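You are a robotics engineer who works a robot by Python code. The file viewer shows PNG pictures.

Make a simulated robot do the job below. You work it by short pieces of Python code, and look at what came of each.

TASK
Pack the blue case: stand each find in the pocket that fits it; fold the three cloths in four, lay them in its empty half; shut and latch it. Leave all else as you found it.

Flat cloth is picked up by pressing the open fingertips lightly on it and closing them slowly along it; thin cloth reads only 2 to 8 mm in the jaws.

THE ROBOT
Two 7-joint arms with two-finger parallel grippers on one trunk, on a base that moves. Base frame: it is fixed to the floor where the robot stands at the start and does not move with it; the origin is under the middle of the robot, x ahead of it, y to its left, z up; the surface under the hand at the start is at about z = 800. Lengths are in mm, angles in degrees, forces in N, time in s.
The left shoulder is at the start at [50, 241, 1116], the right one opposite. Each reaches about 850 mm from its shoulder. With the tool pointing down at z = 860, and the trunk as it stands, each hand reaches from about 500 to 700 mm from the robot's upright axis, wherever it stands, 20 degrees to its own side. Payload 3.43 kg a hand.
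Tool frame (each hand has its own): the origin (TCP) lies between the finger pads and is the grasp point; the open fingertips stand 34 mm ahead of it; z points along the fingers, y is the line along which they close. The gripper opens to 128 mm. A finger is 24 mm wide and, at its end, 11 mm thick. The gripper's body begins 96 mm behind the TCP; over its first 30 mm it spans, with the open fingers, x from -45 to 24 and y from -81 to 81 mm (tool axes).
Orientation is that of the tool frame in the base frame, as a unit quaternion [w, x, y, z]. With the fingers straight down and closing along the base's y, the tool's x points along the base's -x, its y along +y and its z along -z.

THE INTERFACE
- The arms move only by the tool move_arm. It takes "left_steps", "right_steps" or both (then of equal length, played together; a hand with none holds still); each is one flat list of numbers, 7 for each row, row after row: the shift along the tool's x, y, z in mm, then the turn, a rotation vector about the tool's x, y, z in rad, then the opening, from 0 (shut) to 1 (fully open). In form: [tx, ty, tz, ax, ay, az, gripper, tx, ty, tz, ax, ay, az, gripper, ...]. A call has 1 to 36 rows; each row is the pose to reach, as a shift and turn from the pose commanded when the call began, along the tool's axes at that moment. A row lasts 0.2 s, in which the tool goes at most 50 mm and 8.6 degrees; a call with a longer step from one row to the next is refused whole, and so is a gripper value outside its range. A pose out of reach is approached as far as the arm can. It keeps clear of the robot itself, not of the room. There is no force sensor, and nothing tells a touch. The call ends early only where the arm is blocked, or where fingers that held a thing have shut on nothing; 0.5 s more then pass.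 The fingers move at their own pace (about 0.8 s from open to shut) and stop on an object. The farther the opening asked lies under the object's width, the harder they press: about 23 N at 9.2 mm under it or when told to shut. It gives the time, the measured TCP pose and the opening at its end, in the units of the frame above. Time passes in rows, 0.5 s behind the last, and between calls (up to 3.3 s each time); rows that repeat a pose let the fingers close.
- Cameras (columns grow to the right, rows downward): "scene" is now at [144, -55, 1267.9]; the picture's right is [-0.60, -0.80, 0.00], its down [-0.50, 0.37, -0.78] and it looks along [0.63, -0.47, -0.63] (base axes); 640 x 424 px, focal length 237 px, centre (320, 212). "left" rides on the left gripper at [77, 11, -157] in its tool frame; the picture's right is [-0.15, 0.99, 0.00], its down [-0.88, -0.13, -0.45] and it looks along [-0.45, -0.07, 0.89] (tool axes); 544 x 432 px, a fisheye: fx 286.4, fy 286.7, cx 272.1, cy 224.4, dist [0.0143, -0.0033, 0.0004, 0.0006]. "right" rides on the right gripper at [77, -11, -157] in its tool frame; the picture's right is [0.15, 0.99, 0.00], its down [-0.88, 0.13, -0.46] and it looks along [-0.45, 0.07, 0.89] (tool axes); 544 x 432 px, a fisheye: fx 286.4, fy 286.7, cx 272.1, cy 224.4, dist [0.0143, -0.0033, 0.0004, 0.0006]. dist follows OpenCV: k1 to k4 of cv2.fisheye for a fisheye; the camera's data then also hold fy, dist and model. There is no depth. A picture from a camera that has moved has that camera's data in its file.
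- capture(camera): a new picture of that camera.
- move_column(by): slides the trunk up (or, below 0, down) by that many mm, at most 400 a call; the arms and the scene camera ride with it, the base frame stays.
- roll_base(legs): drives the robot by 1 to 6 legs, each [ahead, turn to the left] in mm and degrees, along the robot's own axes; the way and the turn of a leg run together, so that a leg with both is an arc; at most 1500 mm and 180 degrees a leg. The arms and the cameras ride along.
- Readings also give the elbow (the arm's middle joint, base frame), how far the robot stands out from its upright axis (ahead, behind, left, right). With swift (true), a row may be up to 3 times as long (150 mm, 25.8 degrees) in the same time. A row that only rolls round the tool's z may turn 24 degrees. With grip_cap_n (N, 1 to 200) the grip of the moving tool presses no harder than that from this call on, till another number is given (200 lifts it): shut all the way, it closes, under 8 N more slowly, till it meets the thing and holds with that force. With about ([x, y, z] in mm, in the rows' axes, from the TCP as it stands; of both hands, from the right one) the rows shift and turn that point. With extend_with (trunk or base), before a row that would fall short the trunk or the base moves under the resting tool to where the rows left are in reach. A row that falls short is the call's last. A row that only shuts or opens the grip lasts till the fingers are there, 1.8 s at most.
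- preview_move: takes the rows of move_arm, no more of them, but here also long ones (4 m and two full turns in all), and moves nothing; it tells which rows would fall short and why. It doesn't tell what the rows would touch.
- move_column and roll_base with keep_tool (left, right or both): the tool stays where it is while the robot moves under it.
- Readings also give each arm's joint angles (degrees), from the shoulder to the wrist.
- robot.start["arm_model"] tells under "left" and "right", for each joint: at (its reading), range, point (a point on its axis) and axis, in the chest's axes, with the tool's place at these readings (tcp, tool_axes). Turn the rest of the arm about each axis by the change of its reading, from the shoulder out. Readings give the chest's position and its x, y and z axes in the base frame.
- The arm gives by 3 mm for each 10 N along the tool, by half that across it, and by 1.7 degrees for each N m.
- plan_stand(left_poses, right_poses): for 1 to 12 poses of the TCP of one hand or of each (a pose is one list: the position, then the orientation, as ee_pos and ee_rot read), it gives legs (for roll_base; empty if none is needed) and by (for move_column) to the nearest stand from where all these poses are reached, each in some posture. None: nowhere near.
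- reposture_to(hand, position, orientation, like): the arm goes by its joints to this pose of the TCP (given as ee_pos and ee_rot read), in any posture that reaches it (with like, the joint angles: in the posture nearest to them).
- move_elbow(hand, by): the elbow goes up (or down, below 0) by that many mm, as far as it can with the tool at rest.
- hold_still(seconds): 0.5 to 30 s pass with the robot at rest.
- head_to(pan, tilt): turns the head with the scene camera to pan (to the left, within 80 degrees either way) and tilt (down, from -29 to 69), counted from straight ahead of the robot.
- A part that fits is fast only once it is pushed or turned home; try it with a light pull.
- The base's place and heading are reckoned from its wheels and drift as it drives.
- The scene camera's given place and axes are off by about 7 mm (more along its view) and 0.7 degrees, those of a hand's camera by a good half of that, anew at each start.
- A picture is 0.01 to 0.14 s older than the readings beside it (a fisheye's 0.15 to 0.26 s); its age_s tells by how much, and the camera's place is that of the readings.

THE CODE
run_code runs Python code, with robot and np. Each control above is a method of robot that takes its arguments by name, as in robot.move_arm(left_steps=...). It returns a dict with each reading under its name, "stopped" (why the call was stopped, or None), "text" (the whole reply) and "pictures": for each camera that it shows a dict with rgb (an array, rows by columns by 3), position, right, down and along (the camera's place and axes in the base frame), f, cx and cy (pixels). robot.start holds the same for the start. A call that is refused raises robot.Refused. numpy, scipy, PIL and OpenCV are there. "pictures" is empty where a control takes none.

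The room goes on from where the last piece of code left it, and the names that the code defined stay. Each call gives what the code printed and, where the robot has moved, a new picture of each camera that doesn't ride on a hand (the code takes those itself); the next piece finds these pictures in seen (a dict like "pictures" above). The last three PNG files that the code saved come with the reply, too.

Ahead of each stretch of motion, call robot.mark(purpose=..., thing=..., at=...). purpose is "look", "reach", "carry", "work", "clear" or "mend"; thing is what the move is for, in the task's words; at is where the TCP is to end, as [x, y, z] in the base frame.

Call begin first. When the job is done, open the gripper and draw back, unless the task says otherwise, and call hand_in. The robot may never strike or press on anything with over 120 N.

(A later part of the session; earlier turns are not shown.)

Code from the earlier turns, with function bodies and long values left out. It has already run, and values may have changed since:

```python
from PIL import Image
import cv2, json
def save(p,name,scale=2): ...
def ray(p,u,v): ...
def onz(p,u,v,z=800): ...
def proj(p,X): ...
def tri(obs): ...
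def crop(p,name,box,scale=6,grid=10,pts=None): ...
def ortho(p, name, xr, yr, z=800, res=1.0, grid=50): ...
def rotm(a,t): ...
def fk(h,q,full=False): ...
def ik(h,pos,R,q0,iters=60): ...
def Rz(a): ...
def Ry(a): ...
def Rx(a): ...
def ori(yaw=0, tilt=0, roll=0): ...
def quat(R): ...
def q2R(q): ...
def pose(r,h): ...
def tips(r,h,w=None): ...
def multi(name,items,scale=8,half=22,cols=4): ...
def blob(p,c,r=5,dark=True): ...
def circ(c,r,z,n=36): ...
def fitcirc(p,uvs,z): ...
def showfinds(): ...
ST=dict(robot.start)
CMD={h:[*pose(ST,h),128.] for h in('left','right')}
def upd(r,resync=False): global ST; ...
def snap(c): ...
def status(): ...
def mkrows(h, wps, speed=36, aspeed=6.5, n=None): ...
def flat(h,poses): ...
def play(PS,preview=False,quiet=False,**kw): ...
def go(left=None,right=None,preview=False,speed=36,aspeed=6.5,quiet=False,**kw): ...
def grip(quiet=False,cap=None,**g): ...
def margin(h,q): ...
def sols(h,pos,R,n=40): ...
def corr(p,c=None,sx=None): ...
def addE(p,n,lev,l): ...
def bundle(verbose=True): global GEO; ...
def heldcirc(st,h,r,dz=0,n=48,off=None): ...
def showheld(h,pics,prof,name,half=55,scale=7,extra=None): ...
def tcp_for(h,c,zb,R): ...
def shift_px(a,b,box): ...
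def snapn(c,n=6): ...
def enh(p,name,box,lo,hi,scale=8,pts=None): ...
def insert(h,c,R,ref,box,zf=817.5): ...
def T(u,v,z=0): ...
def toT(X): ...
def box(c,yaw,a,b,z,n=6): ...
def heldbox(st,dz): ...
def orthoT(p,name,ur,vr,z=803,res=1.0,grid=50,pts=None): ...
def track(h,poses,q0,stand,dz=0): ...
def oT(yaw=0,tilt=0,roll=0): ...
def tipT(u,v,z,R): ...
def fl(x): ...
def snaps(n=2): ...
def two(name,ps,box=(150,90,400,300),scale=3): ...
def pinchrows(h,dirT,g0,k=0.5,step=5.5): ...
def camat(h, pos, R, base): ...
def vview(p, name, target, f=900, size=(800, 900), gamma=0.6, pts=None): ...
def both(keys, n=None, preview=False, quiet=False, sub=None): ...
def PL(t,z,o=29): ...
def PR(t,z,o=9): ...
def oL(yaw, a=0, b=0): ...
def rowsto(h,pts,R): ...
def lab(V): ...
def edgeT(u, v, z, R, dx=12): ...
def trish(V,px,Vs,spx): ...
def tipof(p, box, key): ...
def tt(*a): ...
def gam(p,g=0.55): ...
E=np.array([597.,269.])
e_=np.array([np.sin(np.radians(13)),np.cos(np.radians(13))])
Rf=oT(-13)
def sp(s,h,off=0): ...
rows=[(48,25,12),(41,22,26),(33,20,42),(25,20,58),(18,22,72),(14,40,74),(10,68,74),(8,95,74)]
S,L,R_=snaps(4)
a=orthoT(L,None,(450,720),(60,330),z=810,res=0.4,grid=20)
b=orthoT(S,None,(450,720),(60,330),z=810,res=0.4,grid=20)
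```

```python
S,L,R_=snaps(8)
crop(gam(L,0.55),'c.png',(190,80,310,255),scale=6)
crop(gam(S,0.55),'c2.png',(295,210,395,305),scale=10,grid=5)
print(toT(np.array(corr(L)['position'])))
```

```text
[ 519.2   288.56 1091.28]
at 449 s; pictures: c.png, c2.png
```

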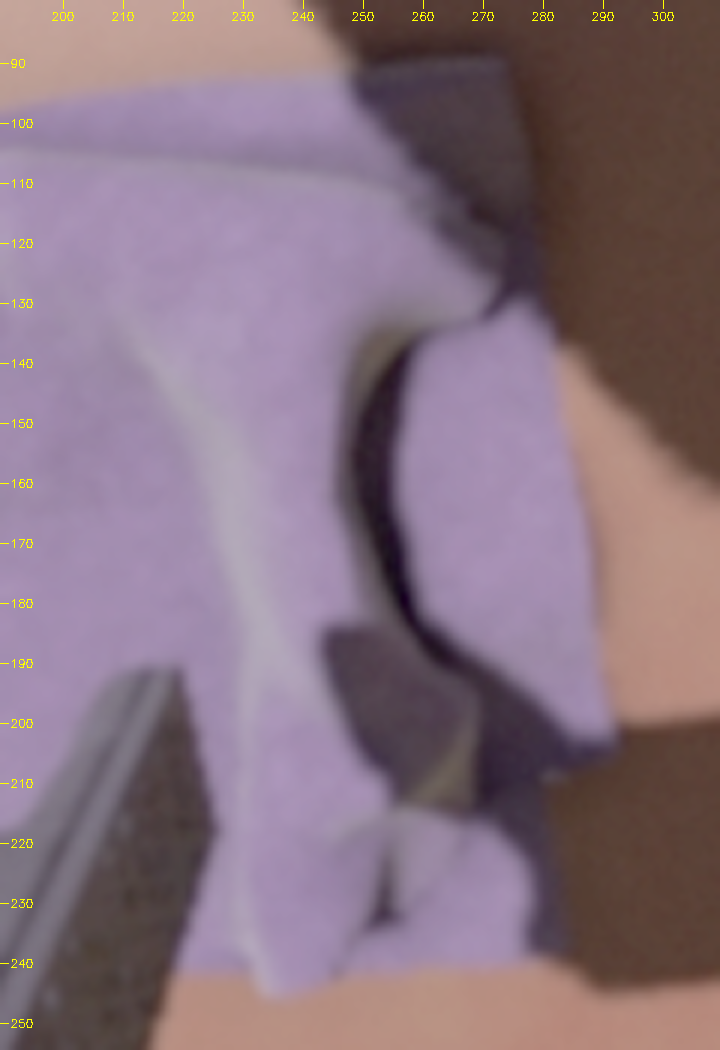

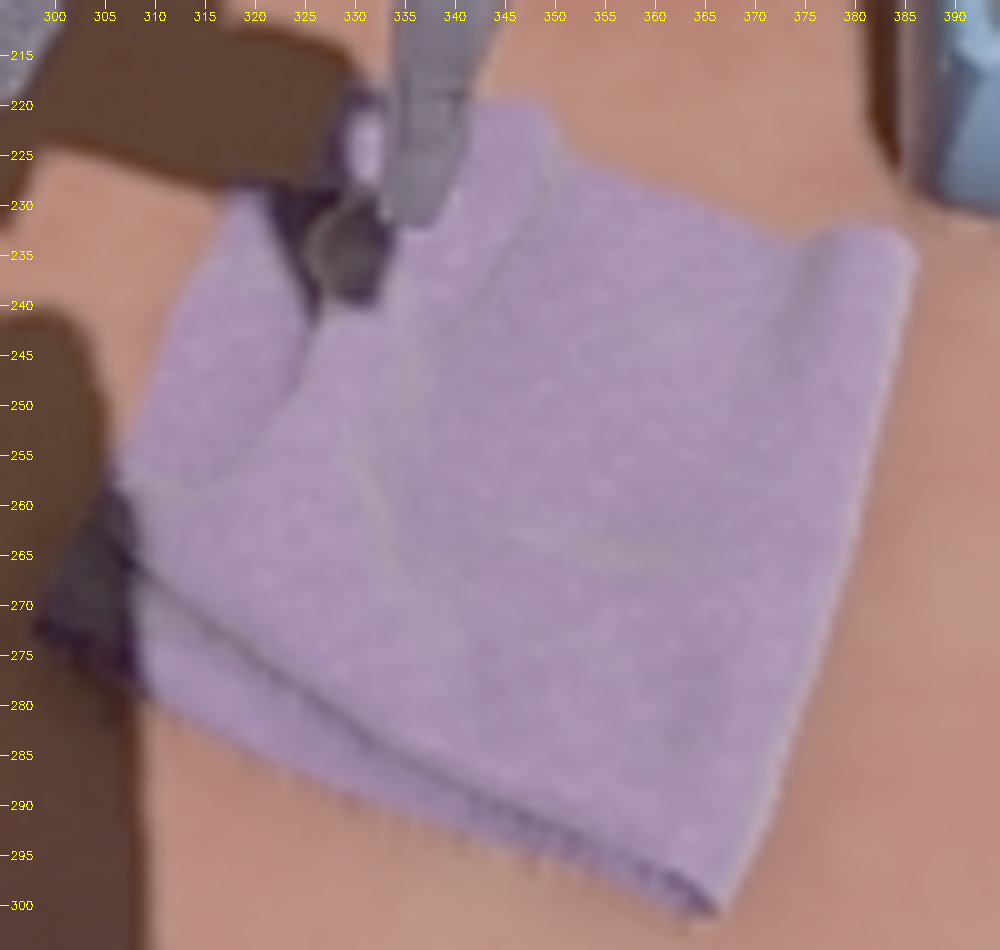

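```python
save(gam(R_,0.7),'r.png')
crop(gam(S,0.7),'c.png',(470,150,640,275),scale=6)
print(toT(np.array(corr(R_)['position'])))
for z in (806,812): print(z,[toT(onz(S,a,b,z)).round(0) for a,b in((386,236),(378.3,267),(367.5,299))])
for z in (806,812): print(z,[toT(onz(L,a,b,z)).round(0) for a,b in((132,116),(143,181),(165,245))])
```

```text
[ 479.55 -215.04 1148.2 ]
806 [array([636., 107., 806.]), array([556., 125., 806.]), array([487., 145., 806.])]
812 [array([631., 108., 812.]), array([553., 126., 812.]), array([485., 146., 812.])]
806 [array([487., 149., 806.]), array([555., 126., 806.]), array([636., 108., 806.])]
812 [array([488., 153., 812.]), array([554., 129., 812.]), array([633., 112., 812.])]
at 449 s; pictures: r.png, c.png
```

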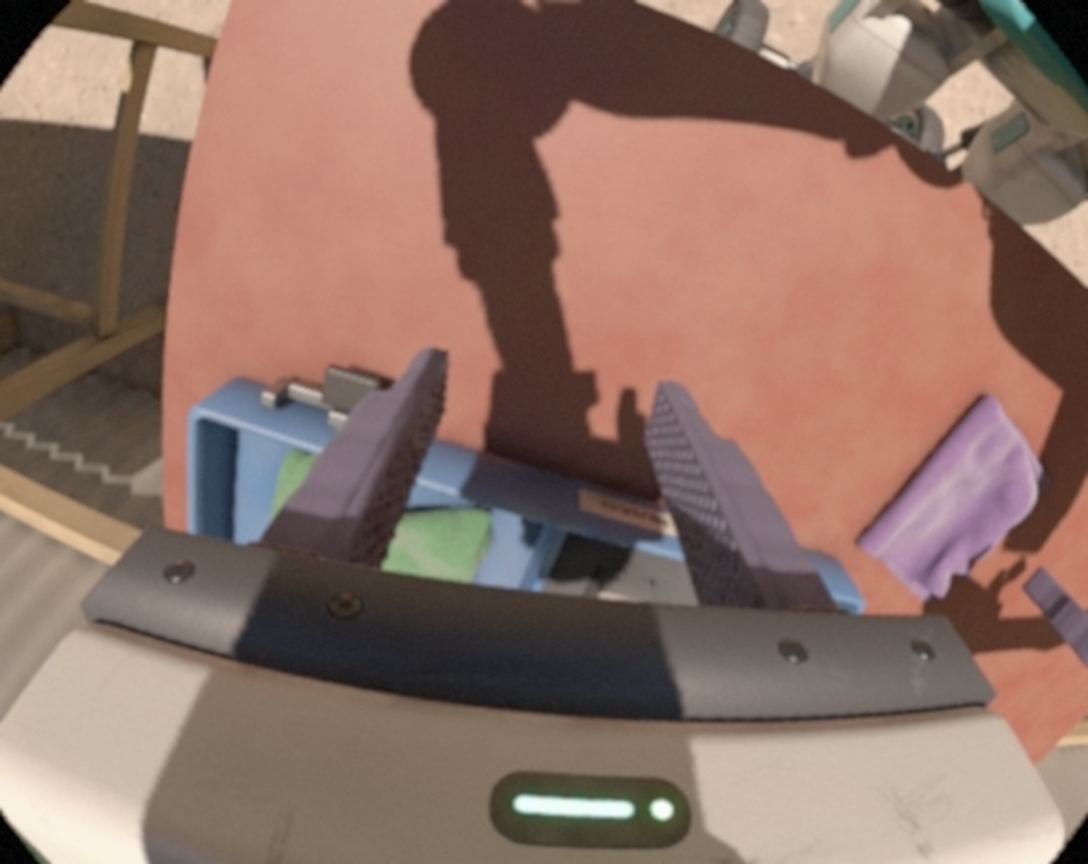

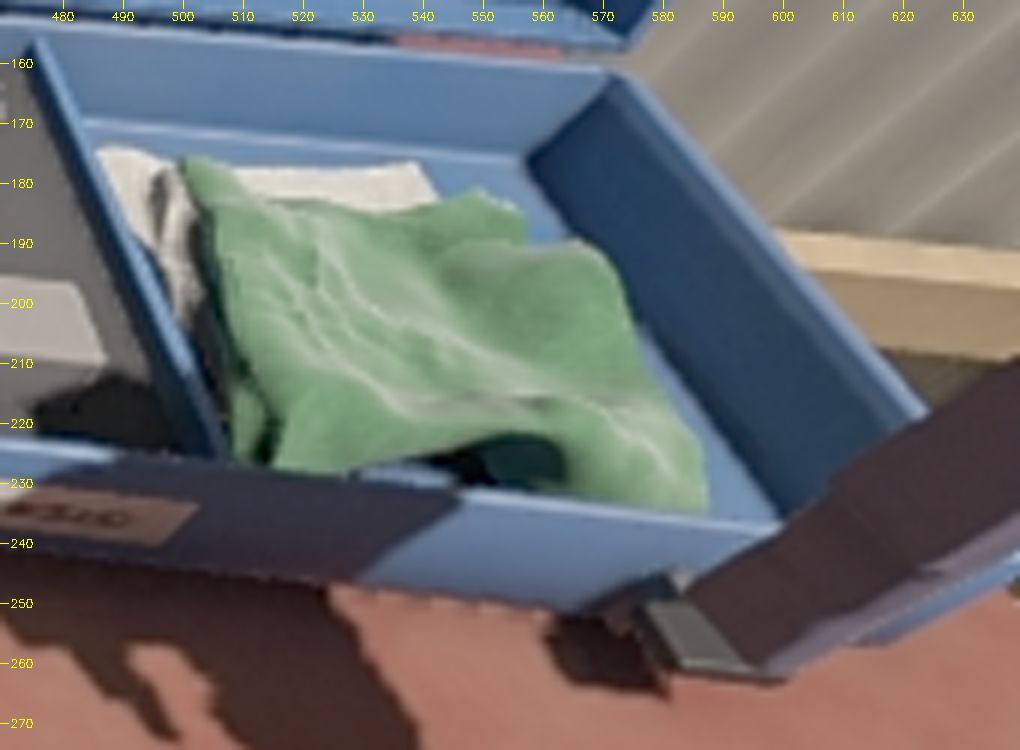

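```python
Rg=oT(-14,0,0)
keys=[((598,350,925),oT(-9),74,(556,-50,945),oT(0),72),
      ((598,430,938),oT(-4),74,(563,100,900),oT(-10),72),
      ((595,470,940),oT(0),74,(567,155,852),Rg,72)]
robot.mark(purpose='reach',thing='purple cloth',at=fl(tipT(567,156,799.2,Rg)))
r=both(keys,sub=36)
S,L,R_=snaps(4)
a=orthoT(R_,None,(450,720),(60,330),z=807,res=0.4,grid=20)
b=orthoT(S,None,(450,720),(60,330),z=807,res=0.4,grid=20)
Image.fromarray((255*(np.hstack([a,b])/255.)**0.6).astype(np.uint8)).save('o.png')
V=vview(L,'v.png',T(590,220,815),f=1800,size=(900,700))
```

```text
left [664.8 366.3 972.8] err [ 0.39  0.95 -1.2 ] ang 0.3 w 75.0 q [127.4, 56.2, -119.4, 109.1, 109.7, -86.4, 48.4] elb [491.0, 611.0, 1221.0]
right [584.7  59.2 885.5] err [-0.11 -0.09 -0.5 ] ang 0.2 w 72.4 q [112.7, 15.7, -114.4, 103.3, 108.7, -68.8, 91.7] elb [464.0, -195.9, 1225.0]
t 452.0 base [194.9, 172.5, -11.0] chest [196.2, 170.1, 1115.4] stopped None
at 452 s; pictures: scene, o.png, v.png
```

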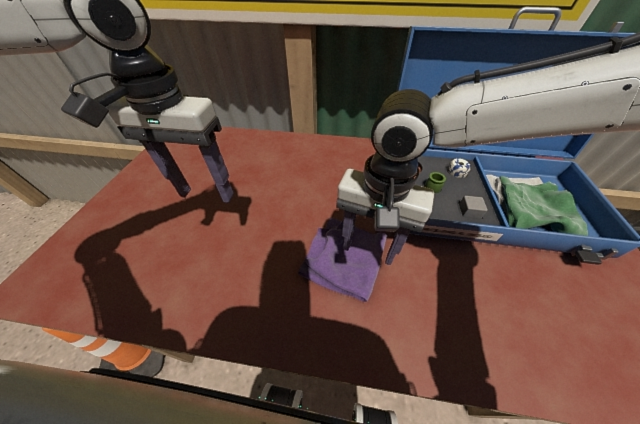

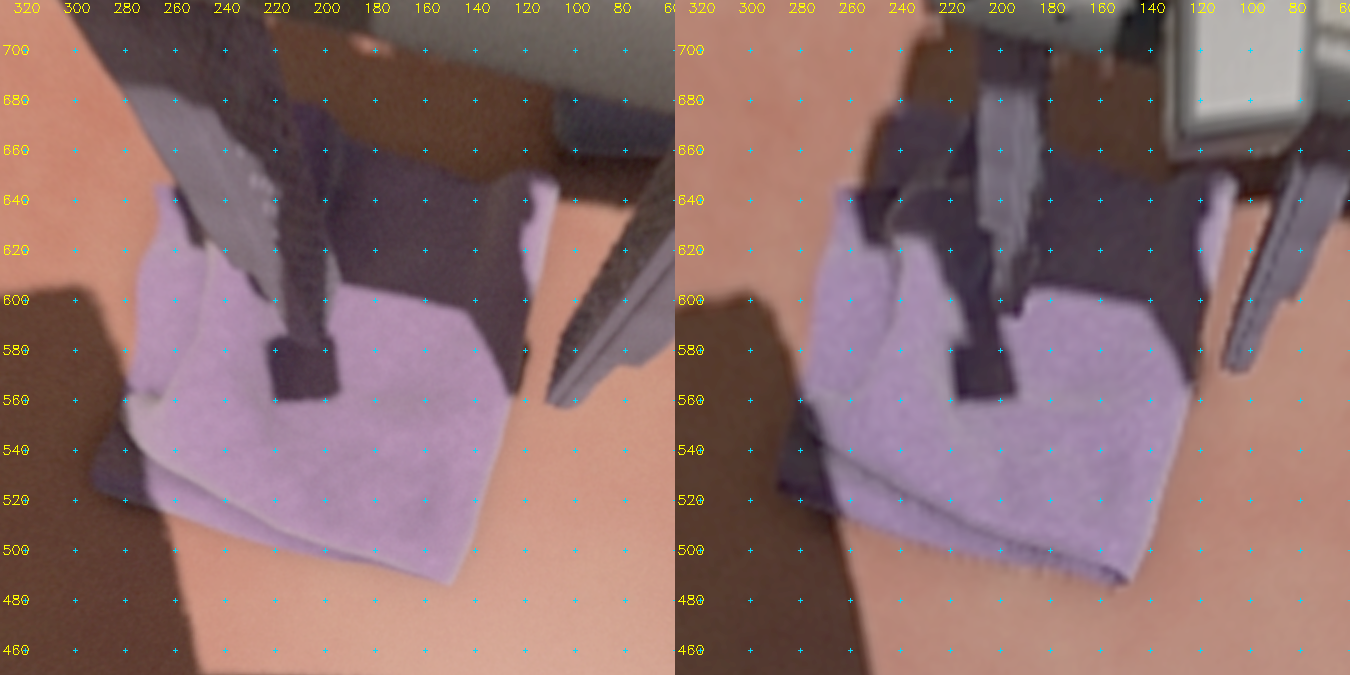

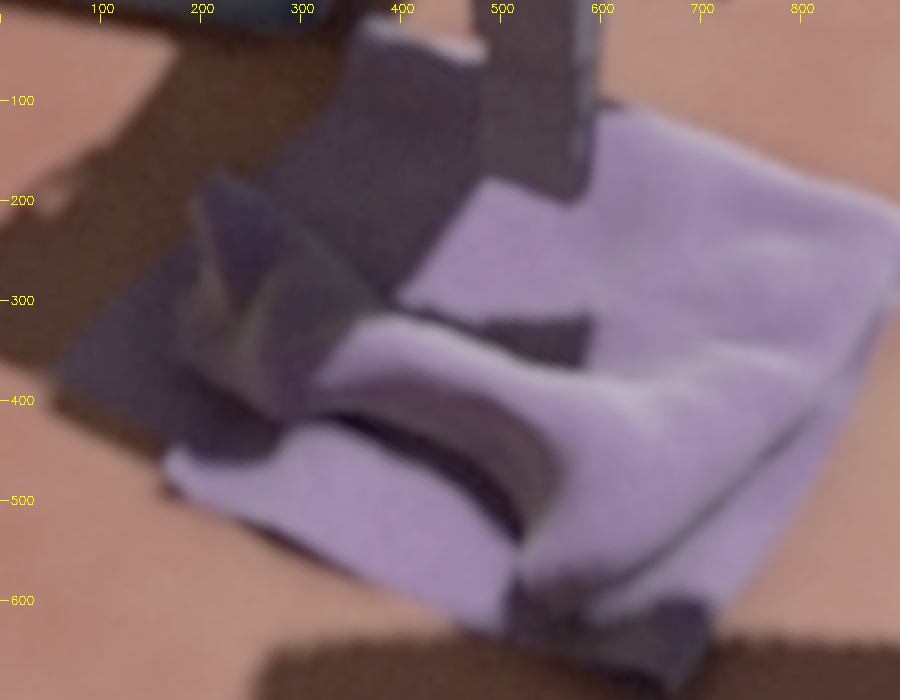

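```python
Rg=oT(-14,0,1.0)
print('finger z', [(tipT(567,156,800,Rg)+34*Rg[:,2]+s*36*Rg[:,1]).round(1) for s in(1,-1)])
play({'right':rowsto('right',[(567,156,828,72),(567,156,812,72),(567,156,803,72),(567,156,799.2,72)],Rg)})
robot.mark(purpose='work',thing='purple cloth',at=fl(tipT(575,189,799.2,Rg)))
e14=(np.sin(np.radians(14)),np.cos(np.radians(14)),0)
r=play({'right':pinchrows('right',e14,72,step=7)})
S,L,R_=snaps(3)
V=vview(L,None,T(590,220,815),f=1500,size=(750,630))
Image.fromarray(np.hstack([V['rgb'],cv2.resize(gam(R_,0.7)['rgb'][90:300,150:400],None,fx=3,fy=3,interpolation=cv2.INTER_CUBIC)])).save('h.png')
```

```text
finger z [array([599.3,  93.3, 800.6]), array([570.6,  27.3, 799.4])]
left [664.4 366.  972.7] err [-0.01  0.65 -1.3 ] ang 0.3 w 75.0 q [127.4, 56.1, -119.3, 109.1, 109.8, -86.5, 48.5] elb [491.0, 611.0, 1221.0]
right [585.2  59.6 835.5] err [ 0.47 -0.13  2.31] ang 0.3 w 72.0 q [108.1, 14.9, -118.4, 103.6, 103.0, -62.5, 93.7] elb [474.0, -194.0, 1200.0]
t 453.1 base [194.9, 172.5, -11.0] chest [195.9, 170.3, 1114.8] stopped None
left [664.3 365.8 973.2] err [-0.11  0.45 -0.8 ] ang 0.3 w 75.0 q [127.4, 56.1, -119.3, 109.1, 109.8, -86.5, 48.5] elb [491.0, 611.0, 1221.0]
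right [599.1  89.6 836.4] err [ 0.81 -1.31  3.21] ang 0.2 w 8.0 q [106.3, 9.4, -116.4, 97.4, 104.4, -64.3, 93.7] elb [486.0, -166.0, 1193.0]
t 455.8 base [194.9, 172.5, -11.0] chest [195.8, 170.2, 1114.7] stopped None
at 456 s; pictures: scene, h.png
```

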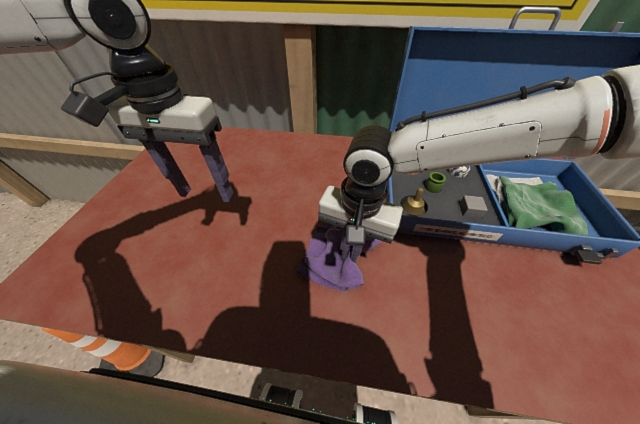

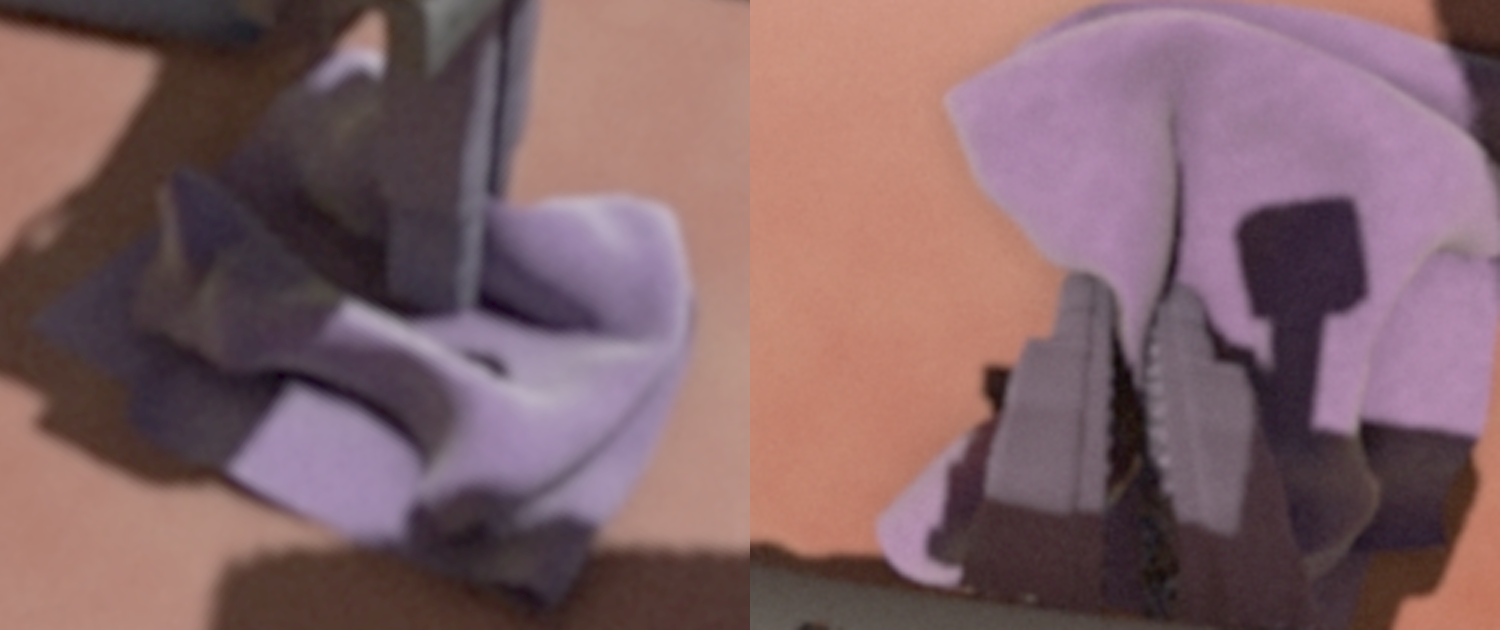

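```python
p0,R0c,_=CMD['right'];t0=toT(p0+34*R0c[:,2]);print(t0)
E14=np.array(e14)
def q_(d,z,g): 
    a=t0+d*E14;return (a[0],a[1],z,g)
r=play({'right':rowsto('right',[q_(-4,800,15),q_(-4,800,15),q_(-1.5,800,7),q_(0,800,0),q_(0,800,0),q_(0,800,0)],Rg)})
S,L,R_=snaps(3)
V=vview(L,None,T(590,220,815),f=1500,size=(750,630))
Image.fromarray(np.hstack([V['rgb'],cv2.resize(gam(R_,0.7)['rgb'][90:300,150:400],None,fx=3,fy=3,interpolation=cv2.INTER_CUBIC)])).save('h.png')
```

```text
[575.23 188.99 799.2 ]
left [664.4 365.9 973.2] err [-0.01  0.55 -0.8 ] ang 0.3 w 75.0 q [127.5, 56.1, -119.3, 109.1, 109.8, -86.5, 48.5] elb [491.0, 611.0, 1221.0]
right [598.5  89.8 836.4] err [ 0.21 -1.11  2.41] ang 0.3 w 6.8 q [106.2, 9.5, -116.2, 97.5, 104.3, -64.4, 93.4] elb [486.0, -166.0, 1192.0]
t 457.1 base [194.9, 172.5, -11.0] chest [196.0, 170.2, 1114.7] stopped None
at 457 s; pictures: scene, h.png
```

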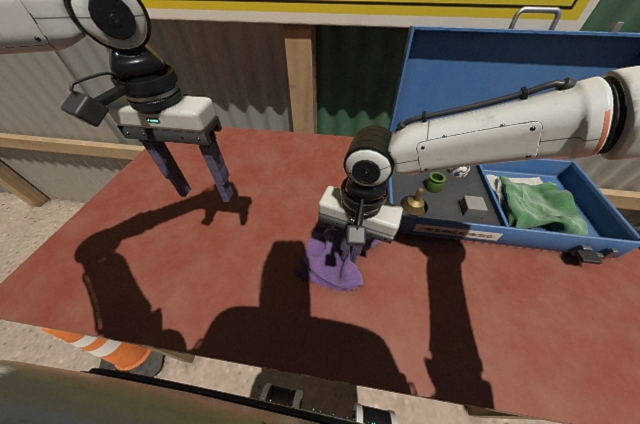

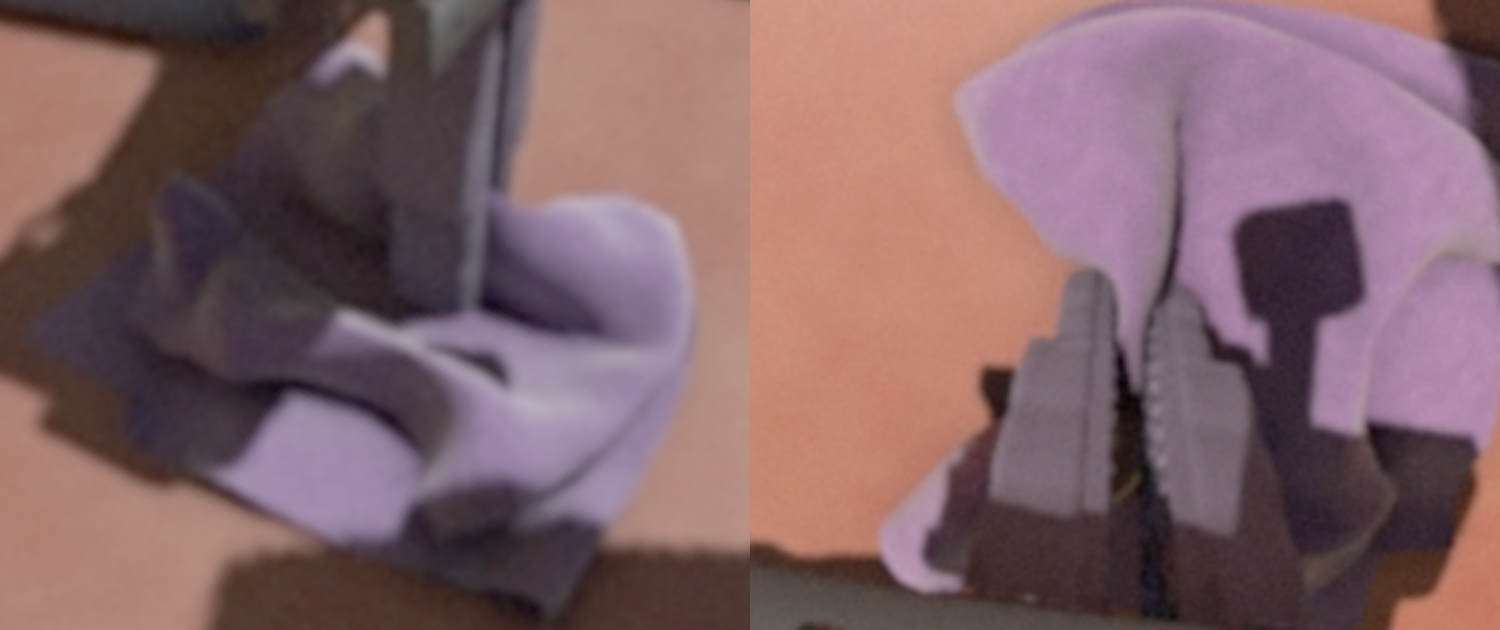

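```python
Rg0=oT(-14)
robot.mark(purpose='carry',thing='purple cloth',at=fl(tipT(760,-250,862,oL(-90,20,0))))
r=play({'right':rowsto('right',[q_(0,808,0),q_(0,824,0),q_(1,845,0),q_(2,866,0)],Rg0)})
S,L,R_=snaps(3)
V=vview(L,None,T(590,215,835),f=1400,size=(750,630))
Image.fromarray(np.hstack([V['rgb'],cv2.resize(gam(R_,0.7)['rgb'][70:280,150:400],None,fx=3,fy=3,interpolation=cv2.INTER_CUBIC)])).save('h.png')
```

```text
left [664.6 365.9 973.1] err [ 0.19  0.55 -0.9 ] ang 0.3 w 75.0 q [127.5, 56.1, -119.3, 109.1, 109.8, -86.6, 48.5] elb [491.0, 611.0, 1221.0]
right [598.7  92.5 900.2] err [-0.63 -0.79  0.2 ] ang 0.3 w 3.6 q [112.4, 10.1, -111.5, 96.9, 111.3, -71.2, 91.2] elb [475.0, -167.0, 1225.0]
t 458.3 base [194.9, 172.5, -11.0] chest [196.3, 170.3, 1114.5] stopped None
at 458 s; pictures: scene, h.png
```

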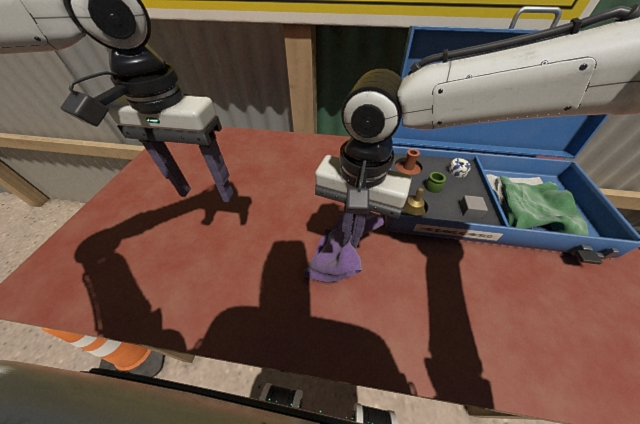

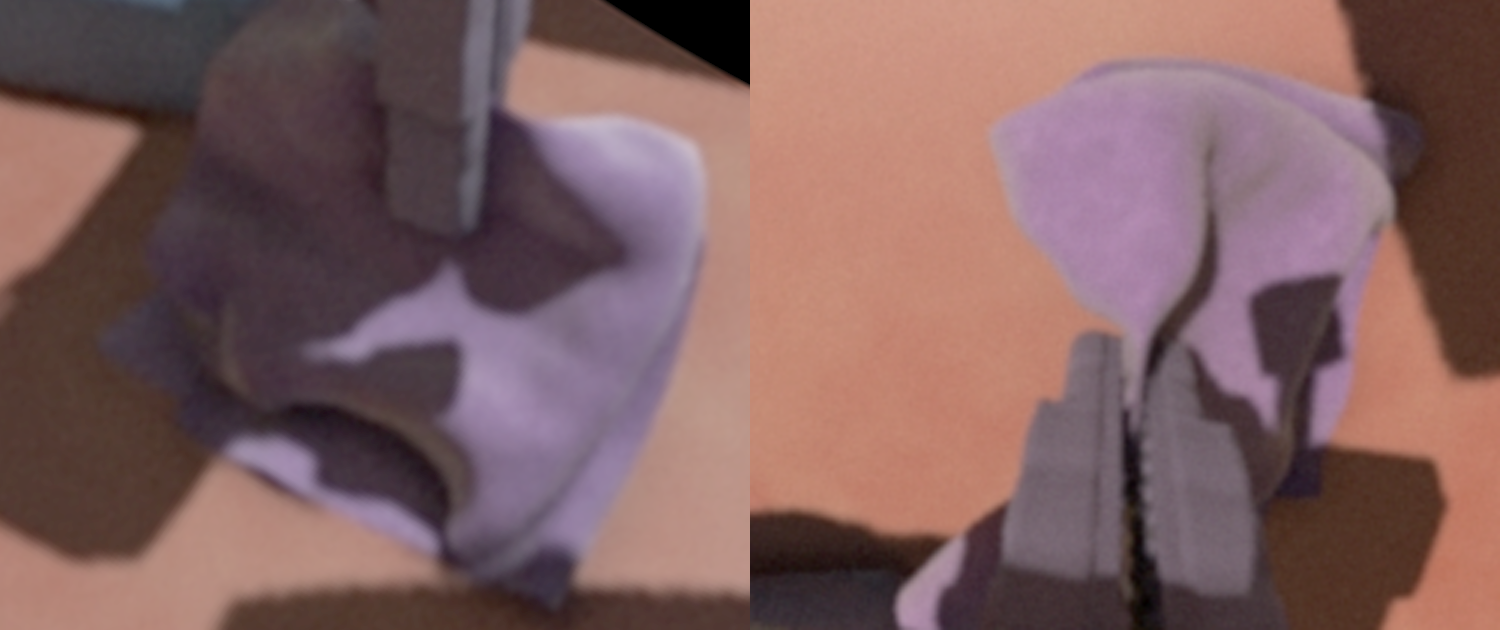

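```python
S,L,R_=snaps(6)
a=orthoT(L,None,(450,720),(60,330),z=803,res=0.4,grid=20)
b=orthoT(S,None,(450,720),(60,330),z=803,res=0.4,grid=20)
Image.fromarray((255*(np.hstack([a,b])/255.)**0.6).astype(np.uint8)).save('o.png')
crop(gam(S,0.5),'c.png',(295,195,395,295),scale=10,grid=5)
crop(gam(R_,0.6),'c2.png',(190,80,385,290),scale=5)
```

```text
at 458 s; pictures: o.png, c.png, c2.png
```

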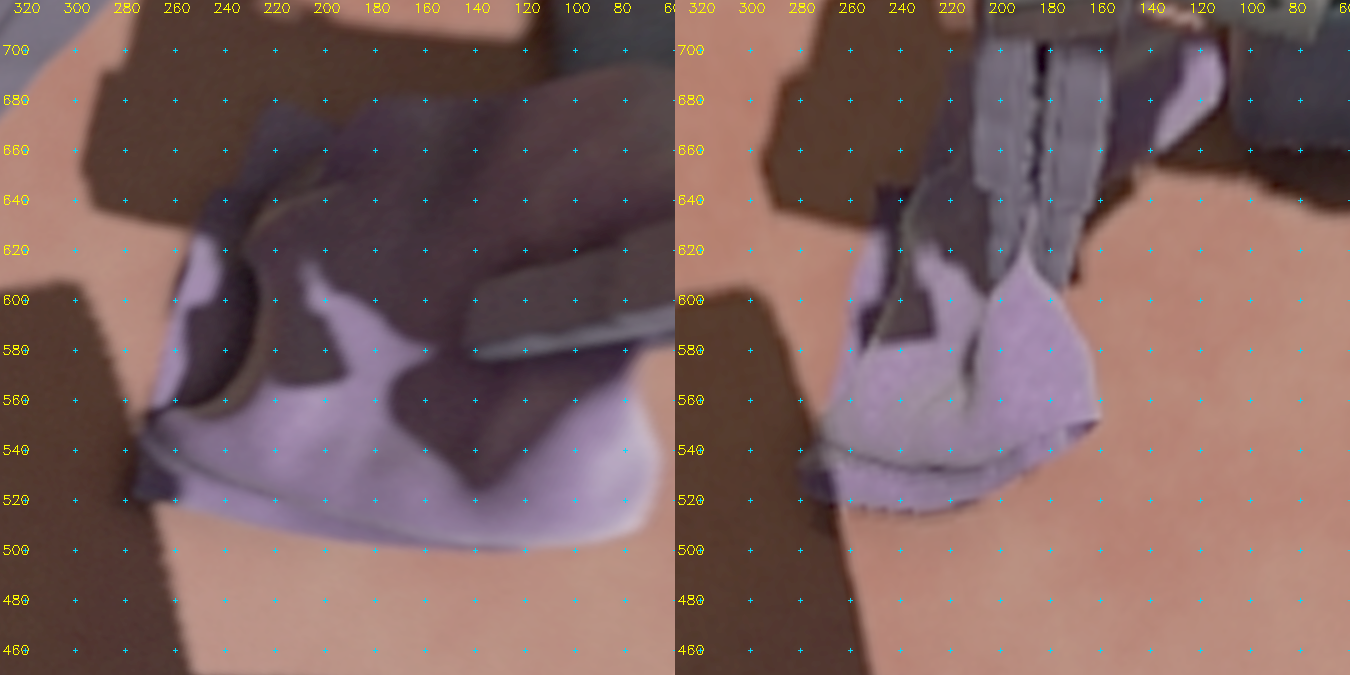

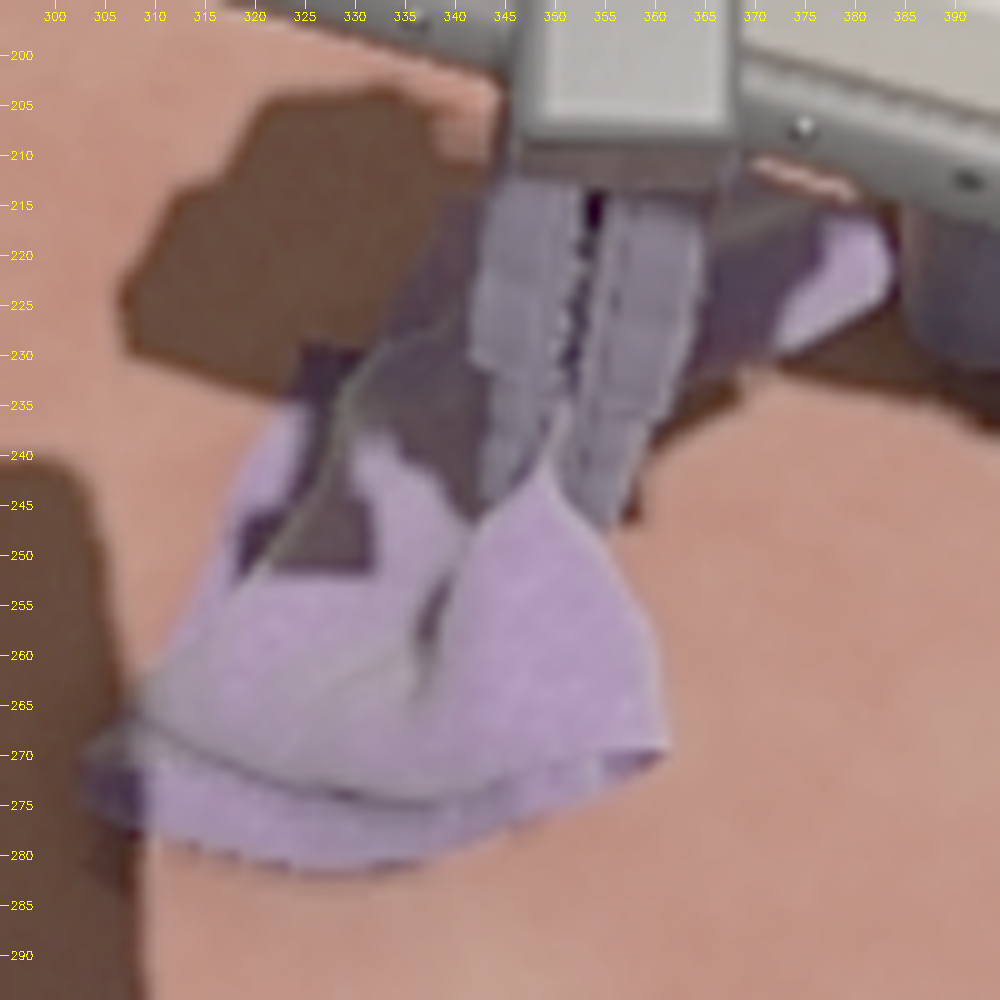

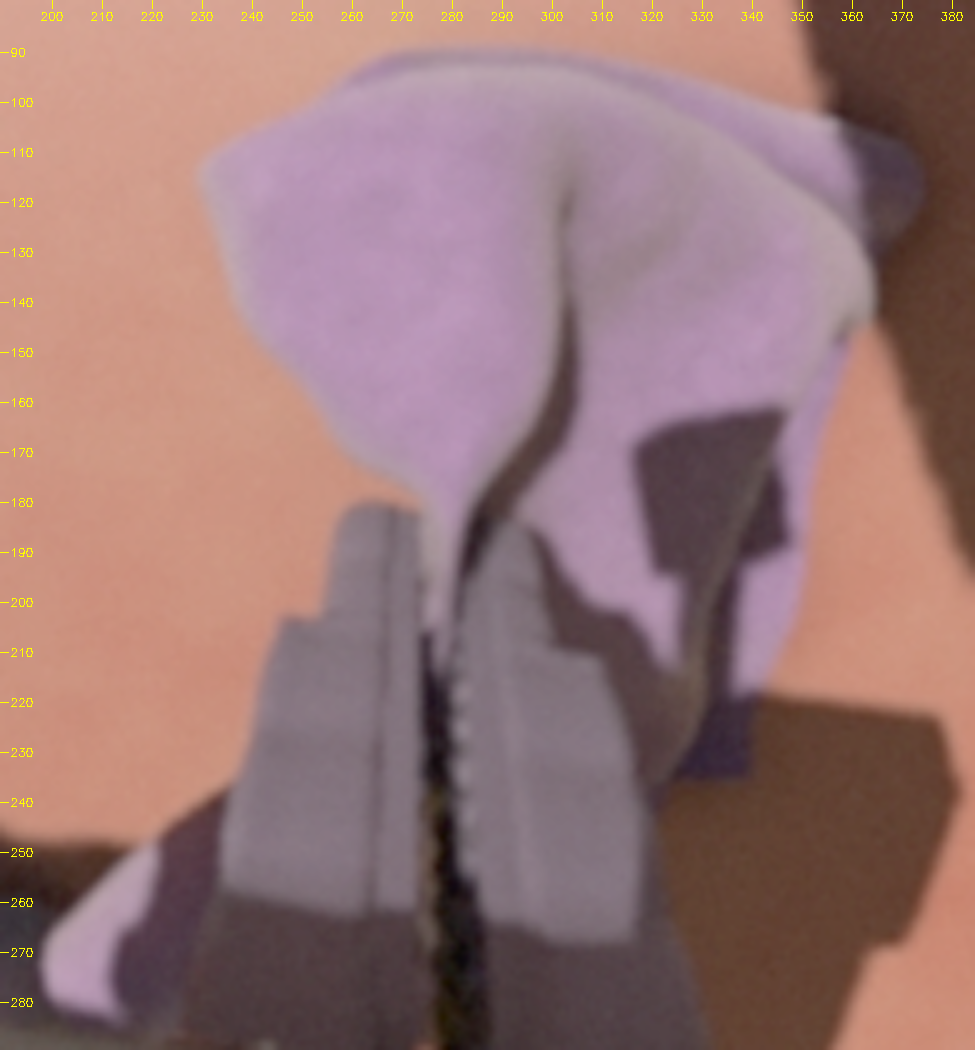

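```python
r=go(right=[(tipT(580,190,920,Rg0),Rg0,0),(tipT(590,178,985,Rg0),Rg0,0)],speed=22)
S,L,R_=snaps(4)
save(gam(L,0.6),'l.png')
crop(gam(S,0.5),'c.png',(300,150,420,290),scale=7,grid=10)
crop(gam(R_,0.6),'c2.png',(170,70,385,300),scale=4)
```

```text
left [664.6 365.9 972.9] err [ 0.19  0.55 -1.1 ] ang 0.3 w 75.0 q [127.4, 56.1, -119.3, 109.2, 109.7, -86.4, 48.5] elb [491.0, 611.0, 1221.0]
right [ 611.4   77.7 1019.5] err [ 0.11 -0.48  0.5 ] ang 0.3 w 3.6 q [121.0, 12.8, -103.4, 89.3, 120.6, -85.3, 83.8] elb [450.0, -176.0, 1270.0]
t 460.0 base [194.9, 172.6, -11.0] chest [196.3, 170.2, 1115.6] stopped None
at 461 s; pictures: scene, l.png, c.png, c2.png
```

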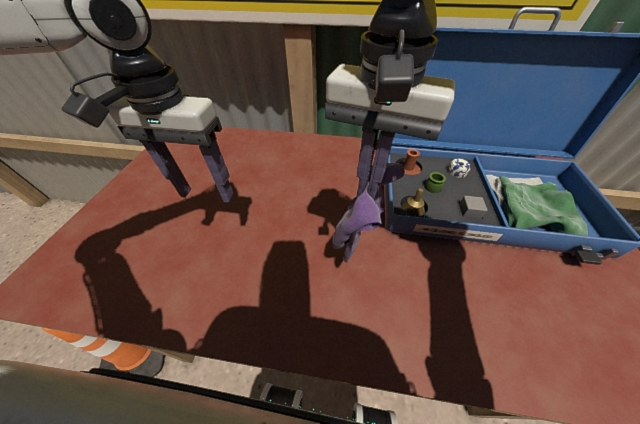

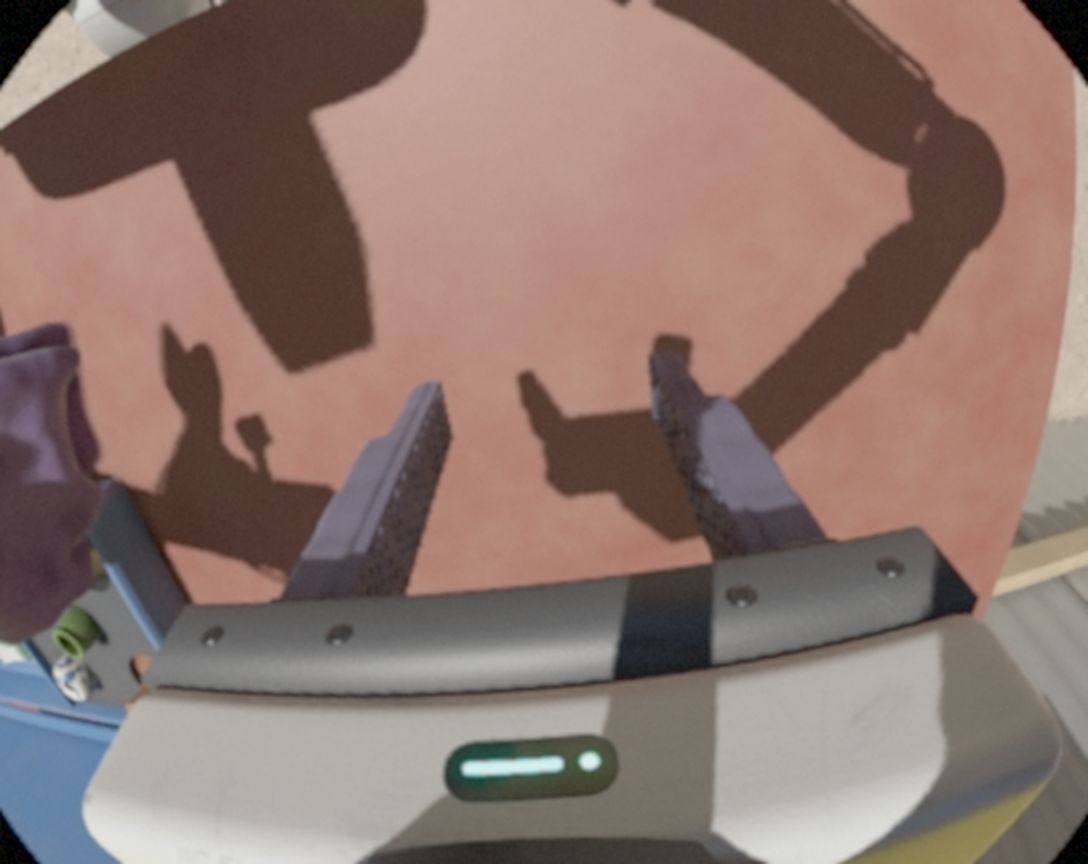

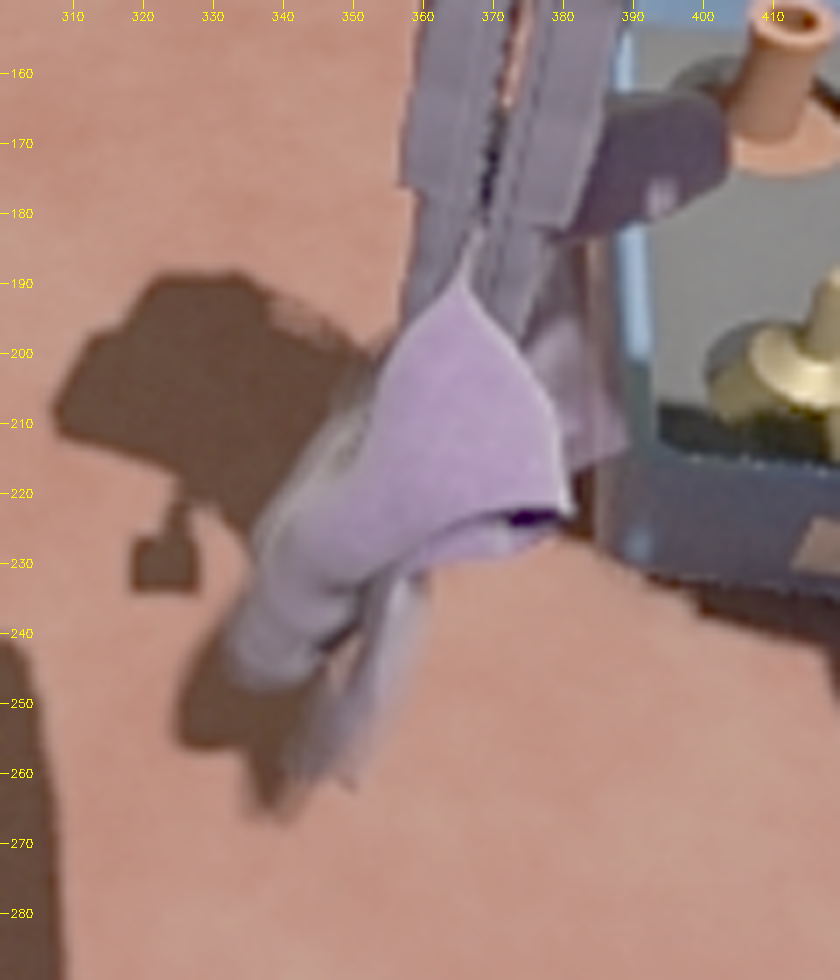

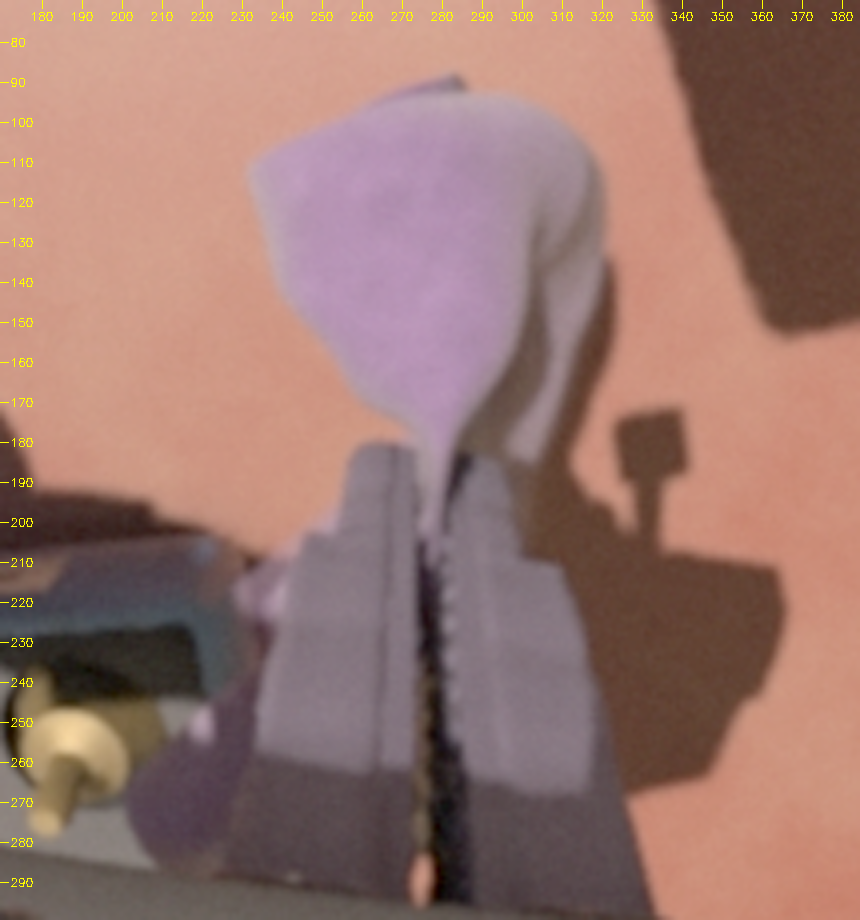

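```python
V=vview(L,'v.png',T(585,190,910),f=1300,size=(900,700),gamma=0.5)
tt((S,343,260),(L,34,163))
tt((S,337,247),(L,38,177))
tt((S,381,222),(R_,232,112))
tt((S,403,170),(R_,203,272))
tt((S,389,212),(R_,229,219))
print(toT(pose(ST,'right')[0]))
```

```text
[525.9 199.4 871.5] [0.4, 0.4]
[542.5 212.7 885. ] [0.0, 0.0]
[524.3 157.8 992.5] [1.5, 1.5]
[647.7 115.4 986.7] [0.4, 0.4]
[659.8 115.2 861.2] [3.8, 3.8]
[ 590.19  177.54 1019.5 ]
at 461 s; pictures: v.png
```

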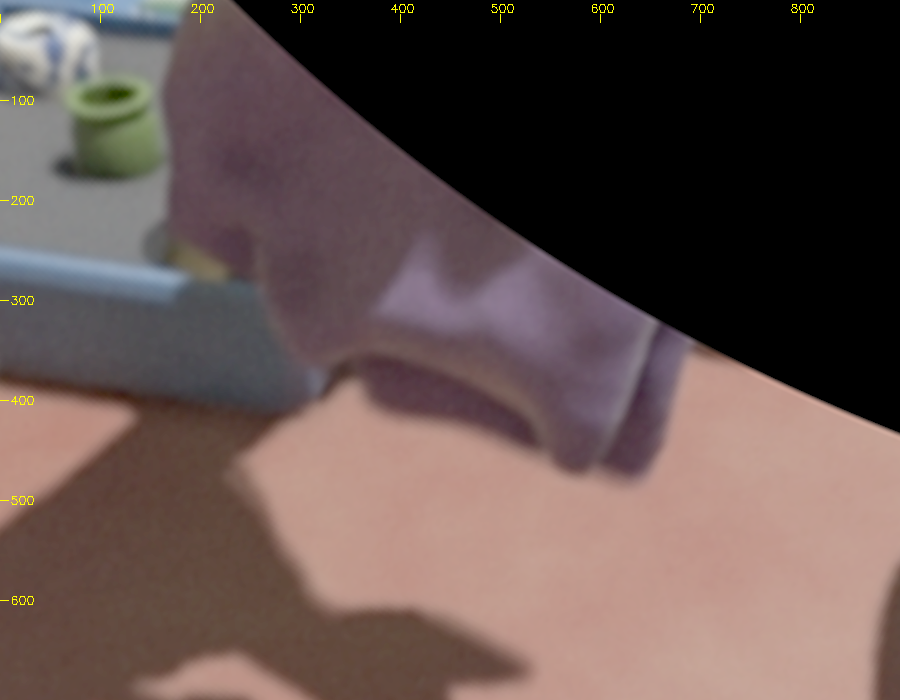

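```python
def wp(u,v,z,R,g=0): return (tipT(u,v,z,R),R,g)
Wc=[wp(608,130,1036,oL(-18,3)),wp(660,-40,1050,oL(-40,10)),wp(770,-215,1030,oL(-82,26)),wp(856,-254,995,oL(-90,36))]
r=go(right=Wc,preview=True,speed=30)
```

```text
19 rows; every row is in reach
at 462 s; pictures: scene
```

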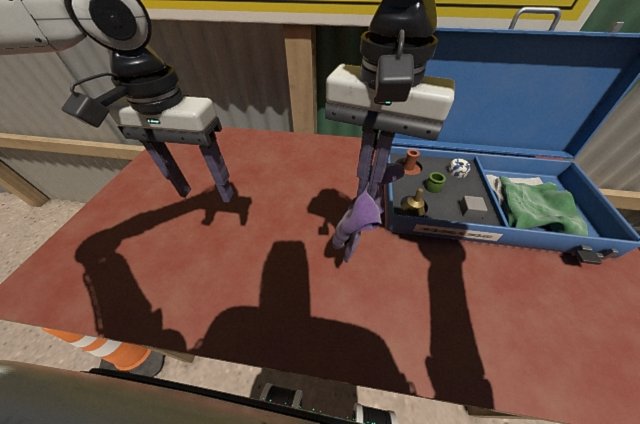

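```python
robot.mark(purpose='carry',thing='purple cloth',at=fl(tipT(762,-254,862,oL(-90,20,0))))
r=go(right=Wc,speed=28)
r=robot.head_to(pan=-25,tilt=46);upd(r)
S,L,R_=snaps(4)
save(S,'s.png')
save(gam(R_,0.7),'r.png')
```

```text
left [664.5 365.9 972.9] err [ 0.09  0.55 -1.1 ] ang 0.3 w 75.0 q [127.3, 56.1, -119.4, 109.2, 109.7, -86.3, 48.5] elb [491.0, 611.0, 1222.0]
right [ 782.5 -389.3 1022.2] err [-0.13 -0.8  -0.31] ang 0.3 w 3.6 q [114.5, 50.5, -114.8, 62.6, 100.8, -56.8, 99.1] elb [348.0, -337.0, 1196.0]
t 466.2 base [194.9, 172.5, -11.0] chest [196.2, 170.2, 1116.1] stopped None
at 468 s; pictures: scene, s.png, r.png
```

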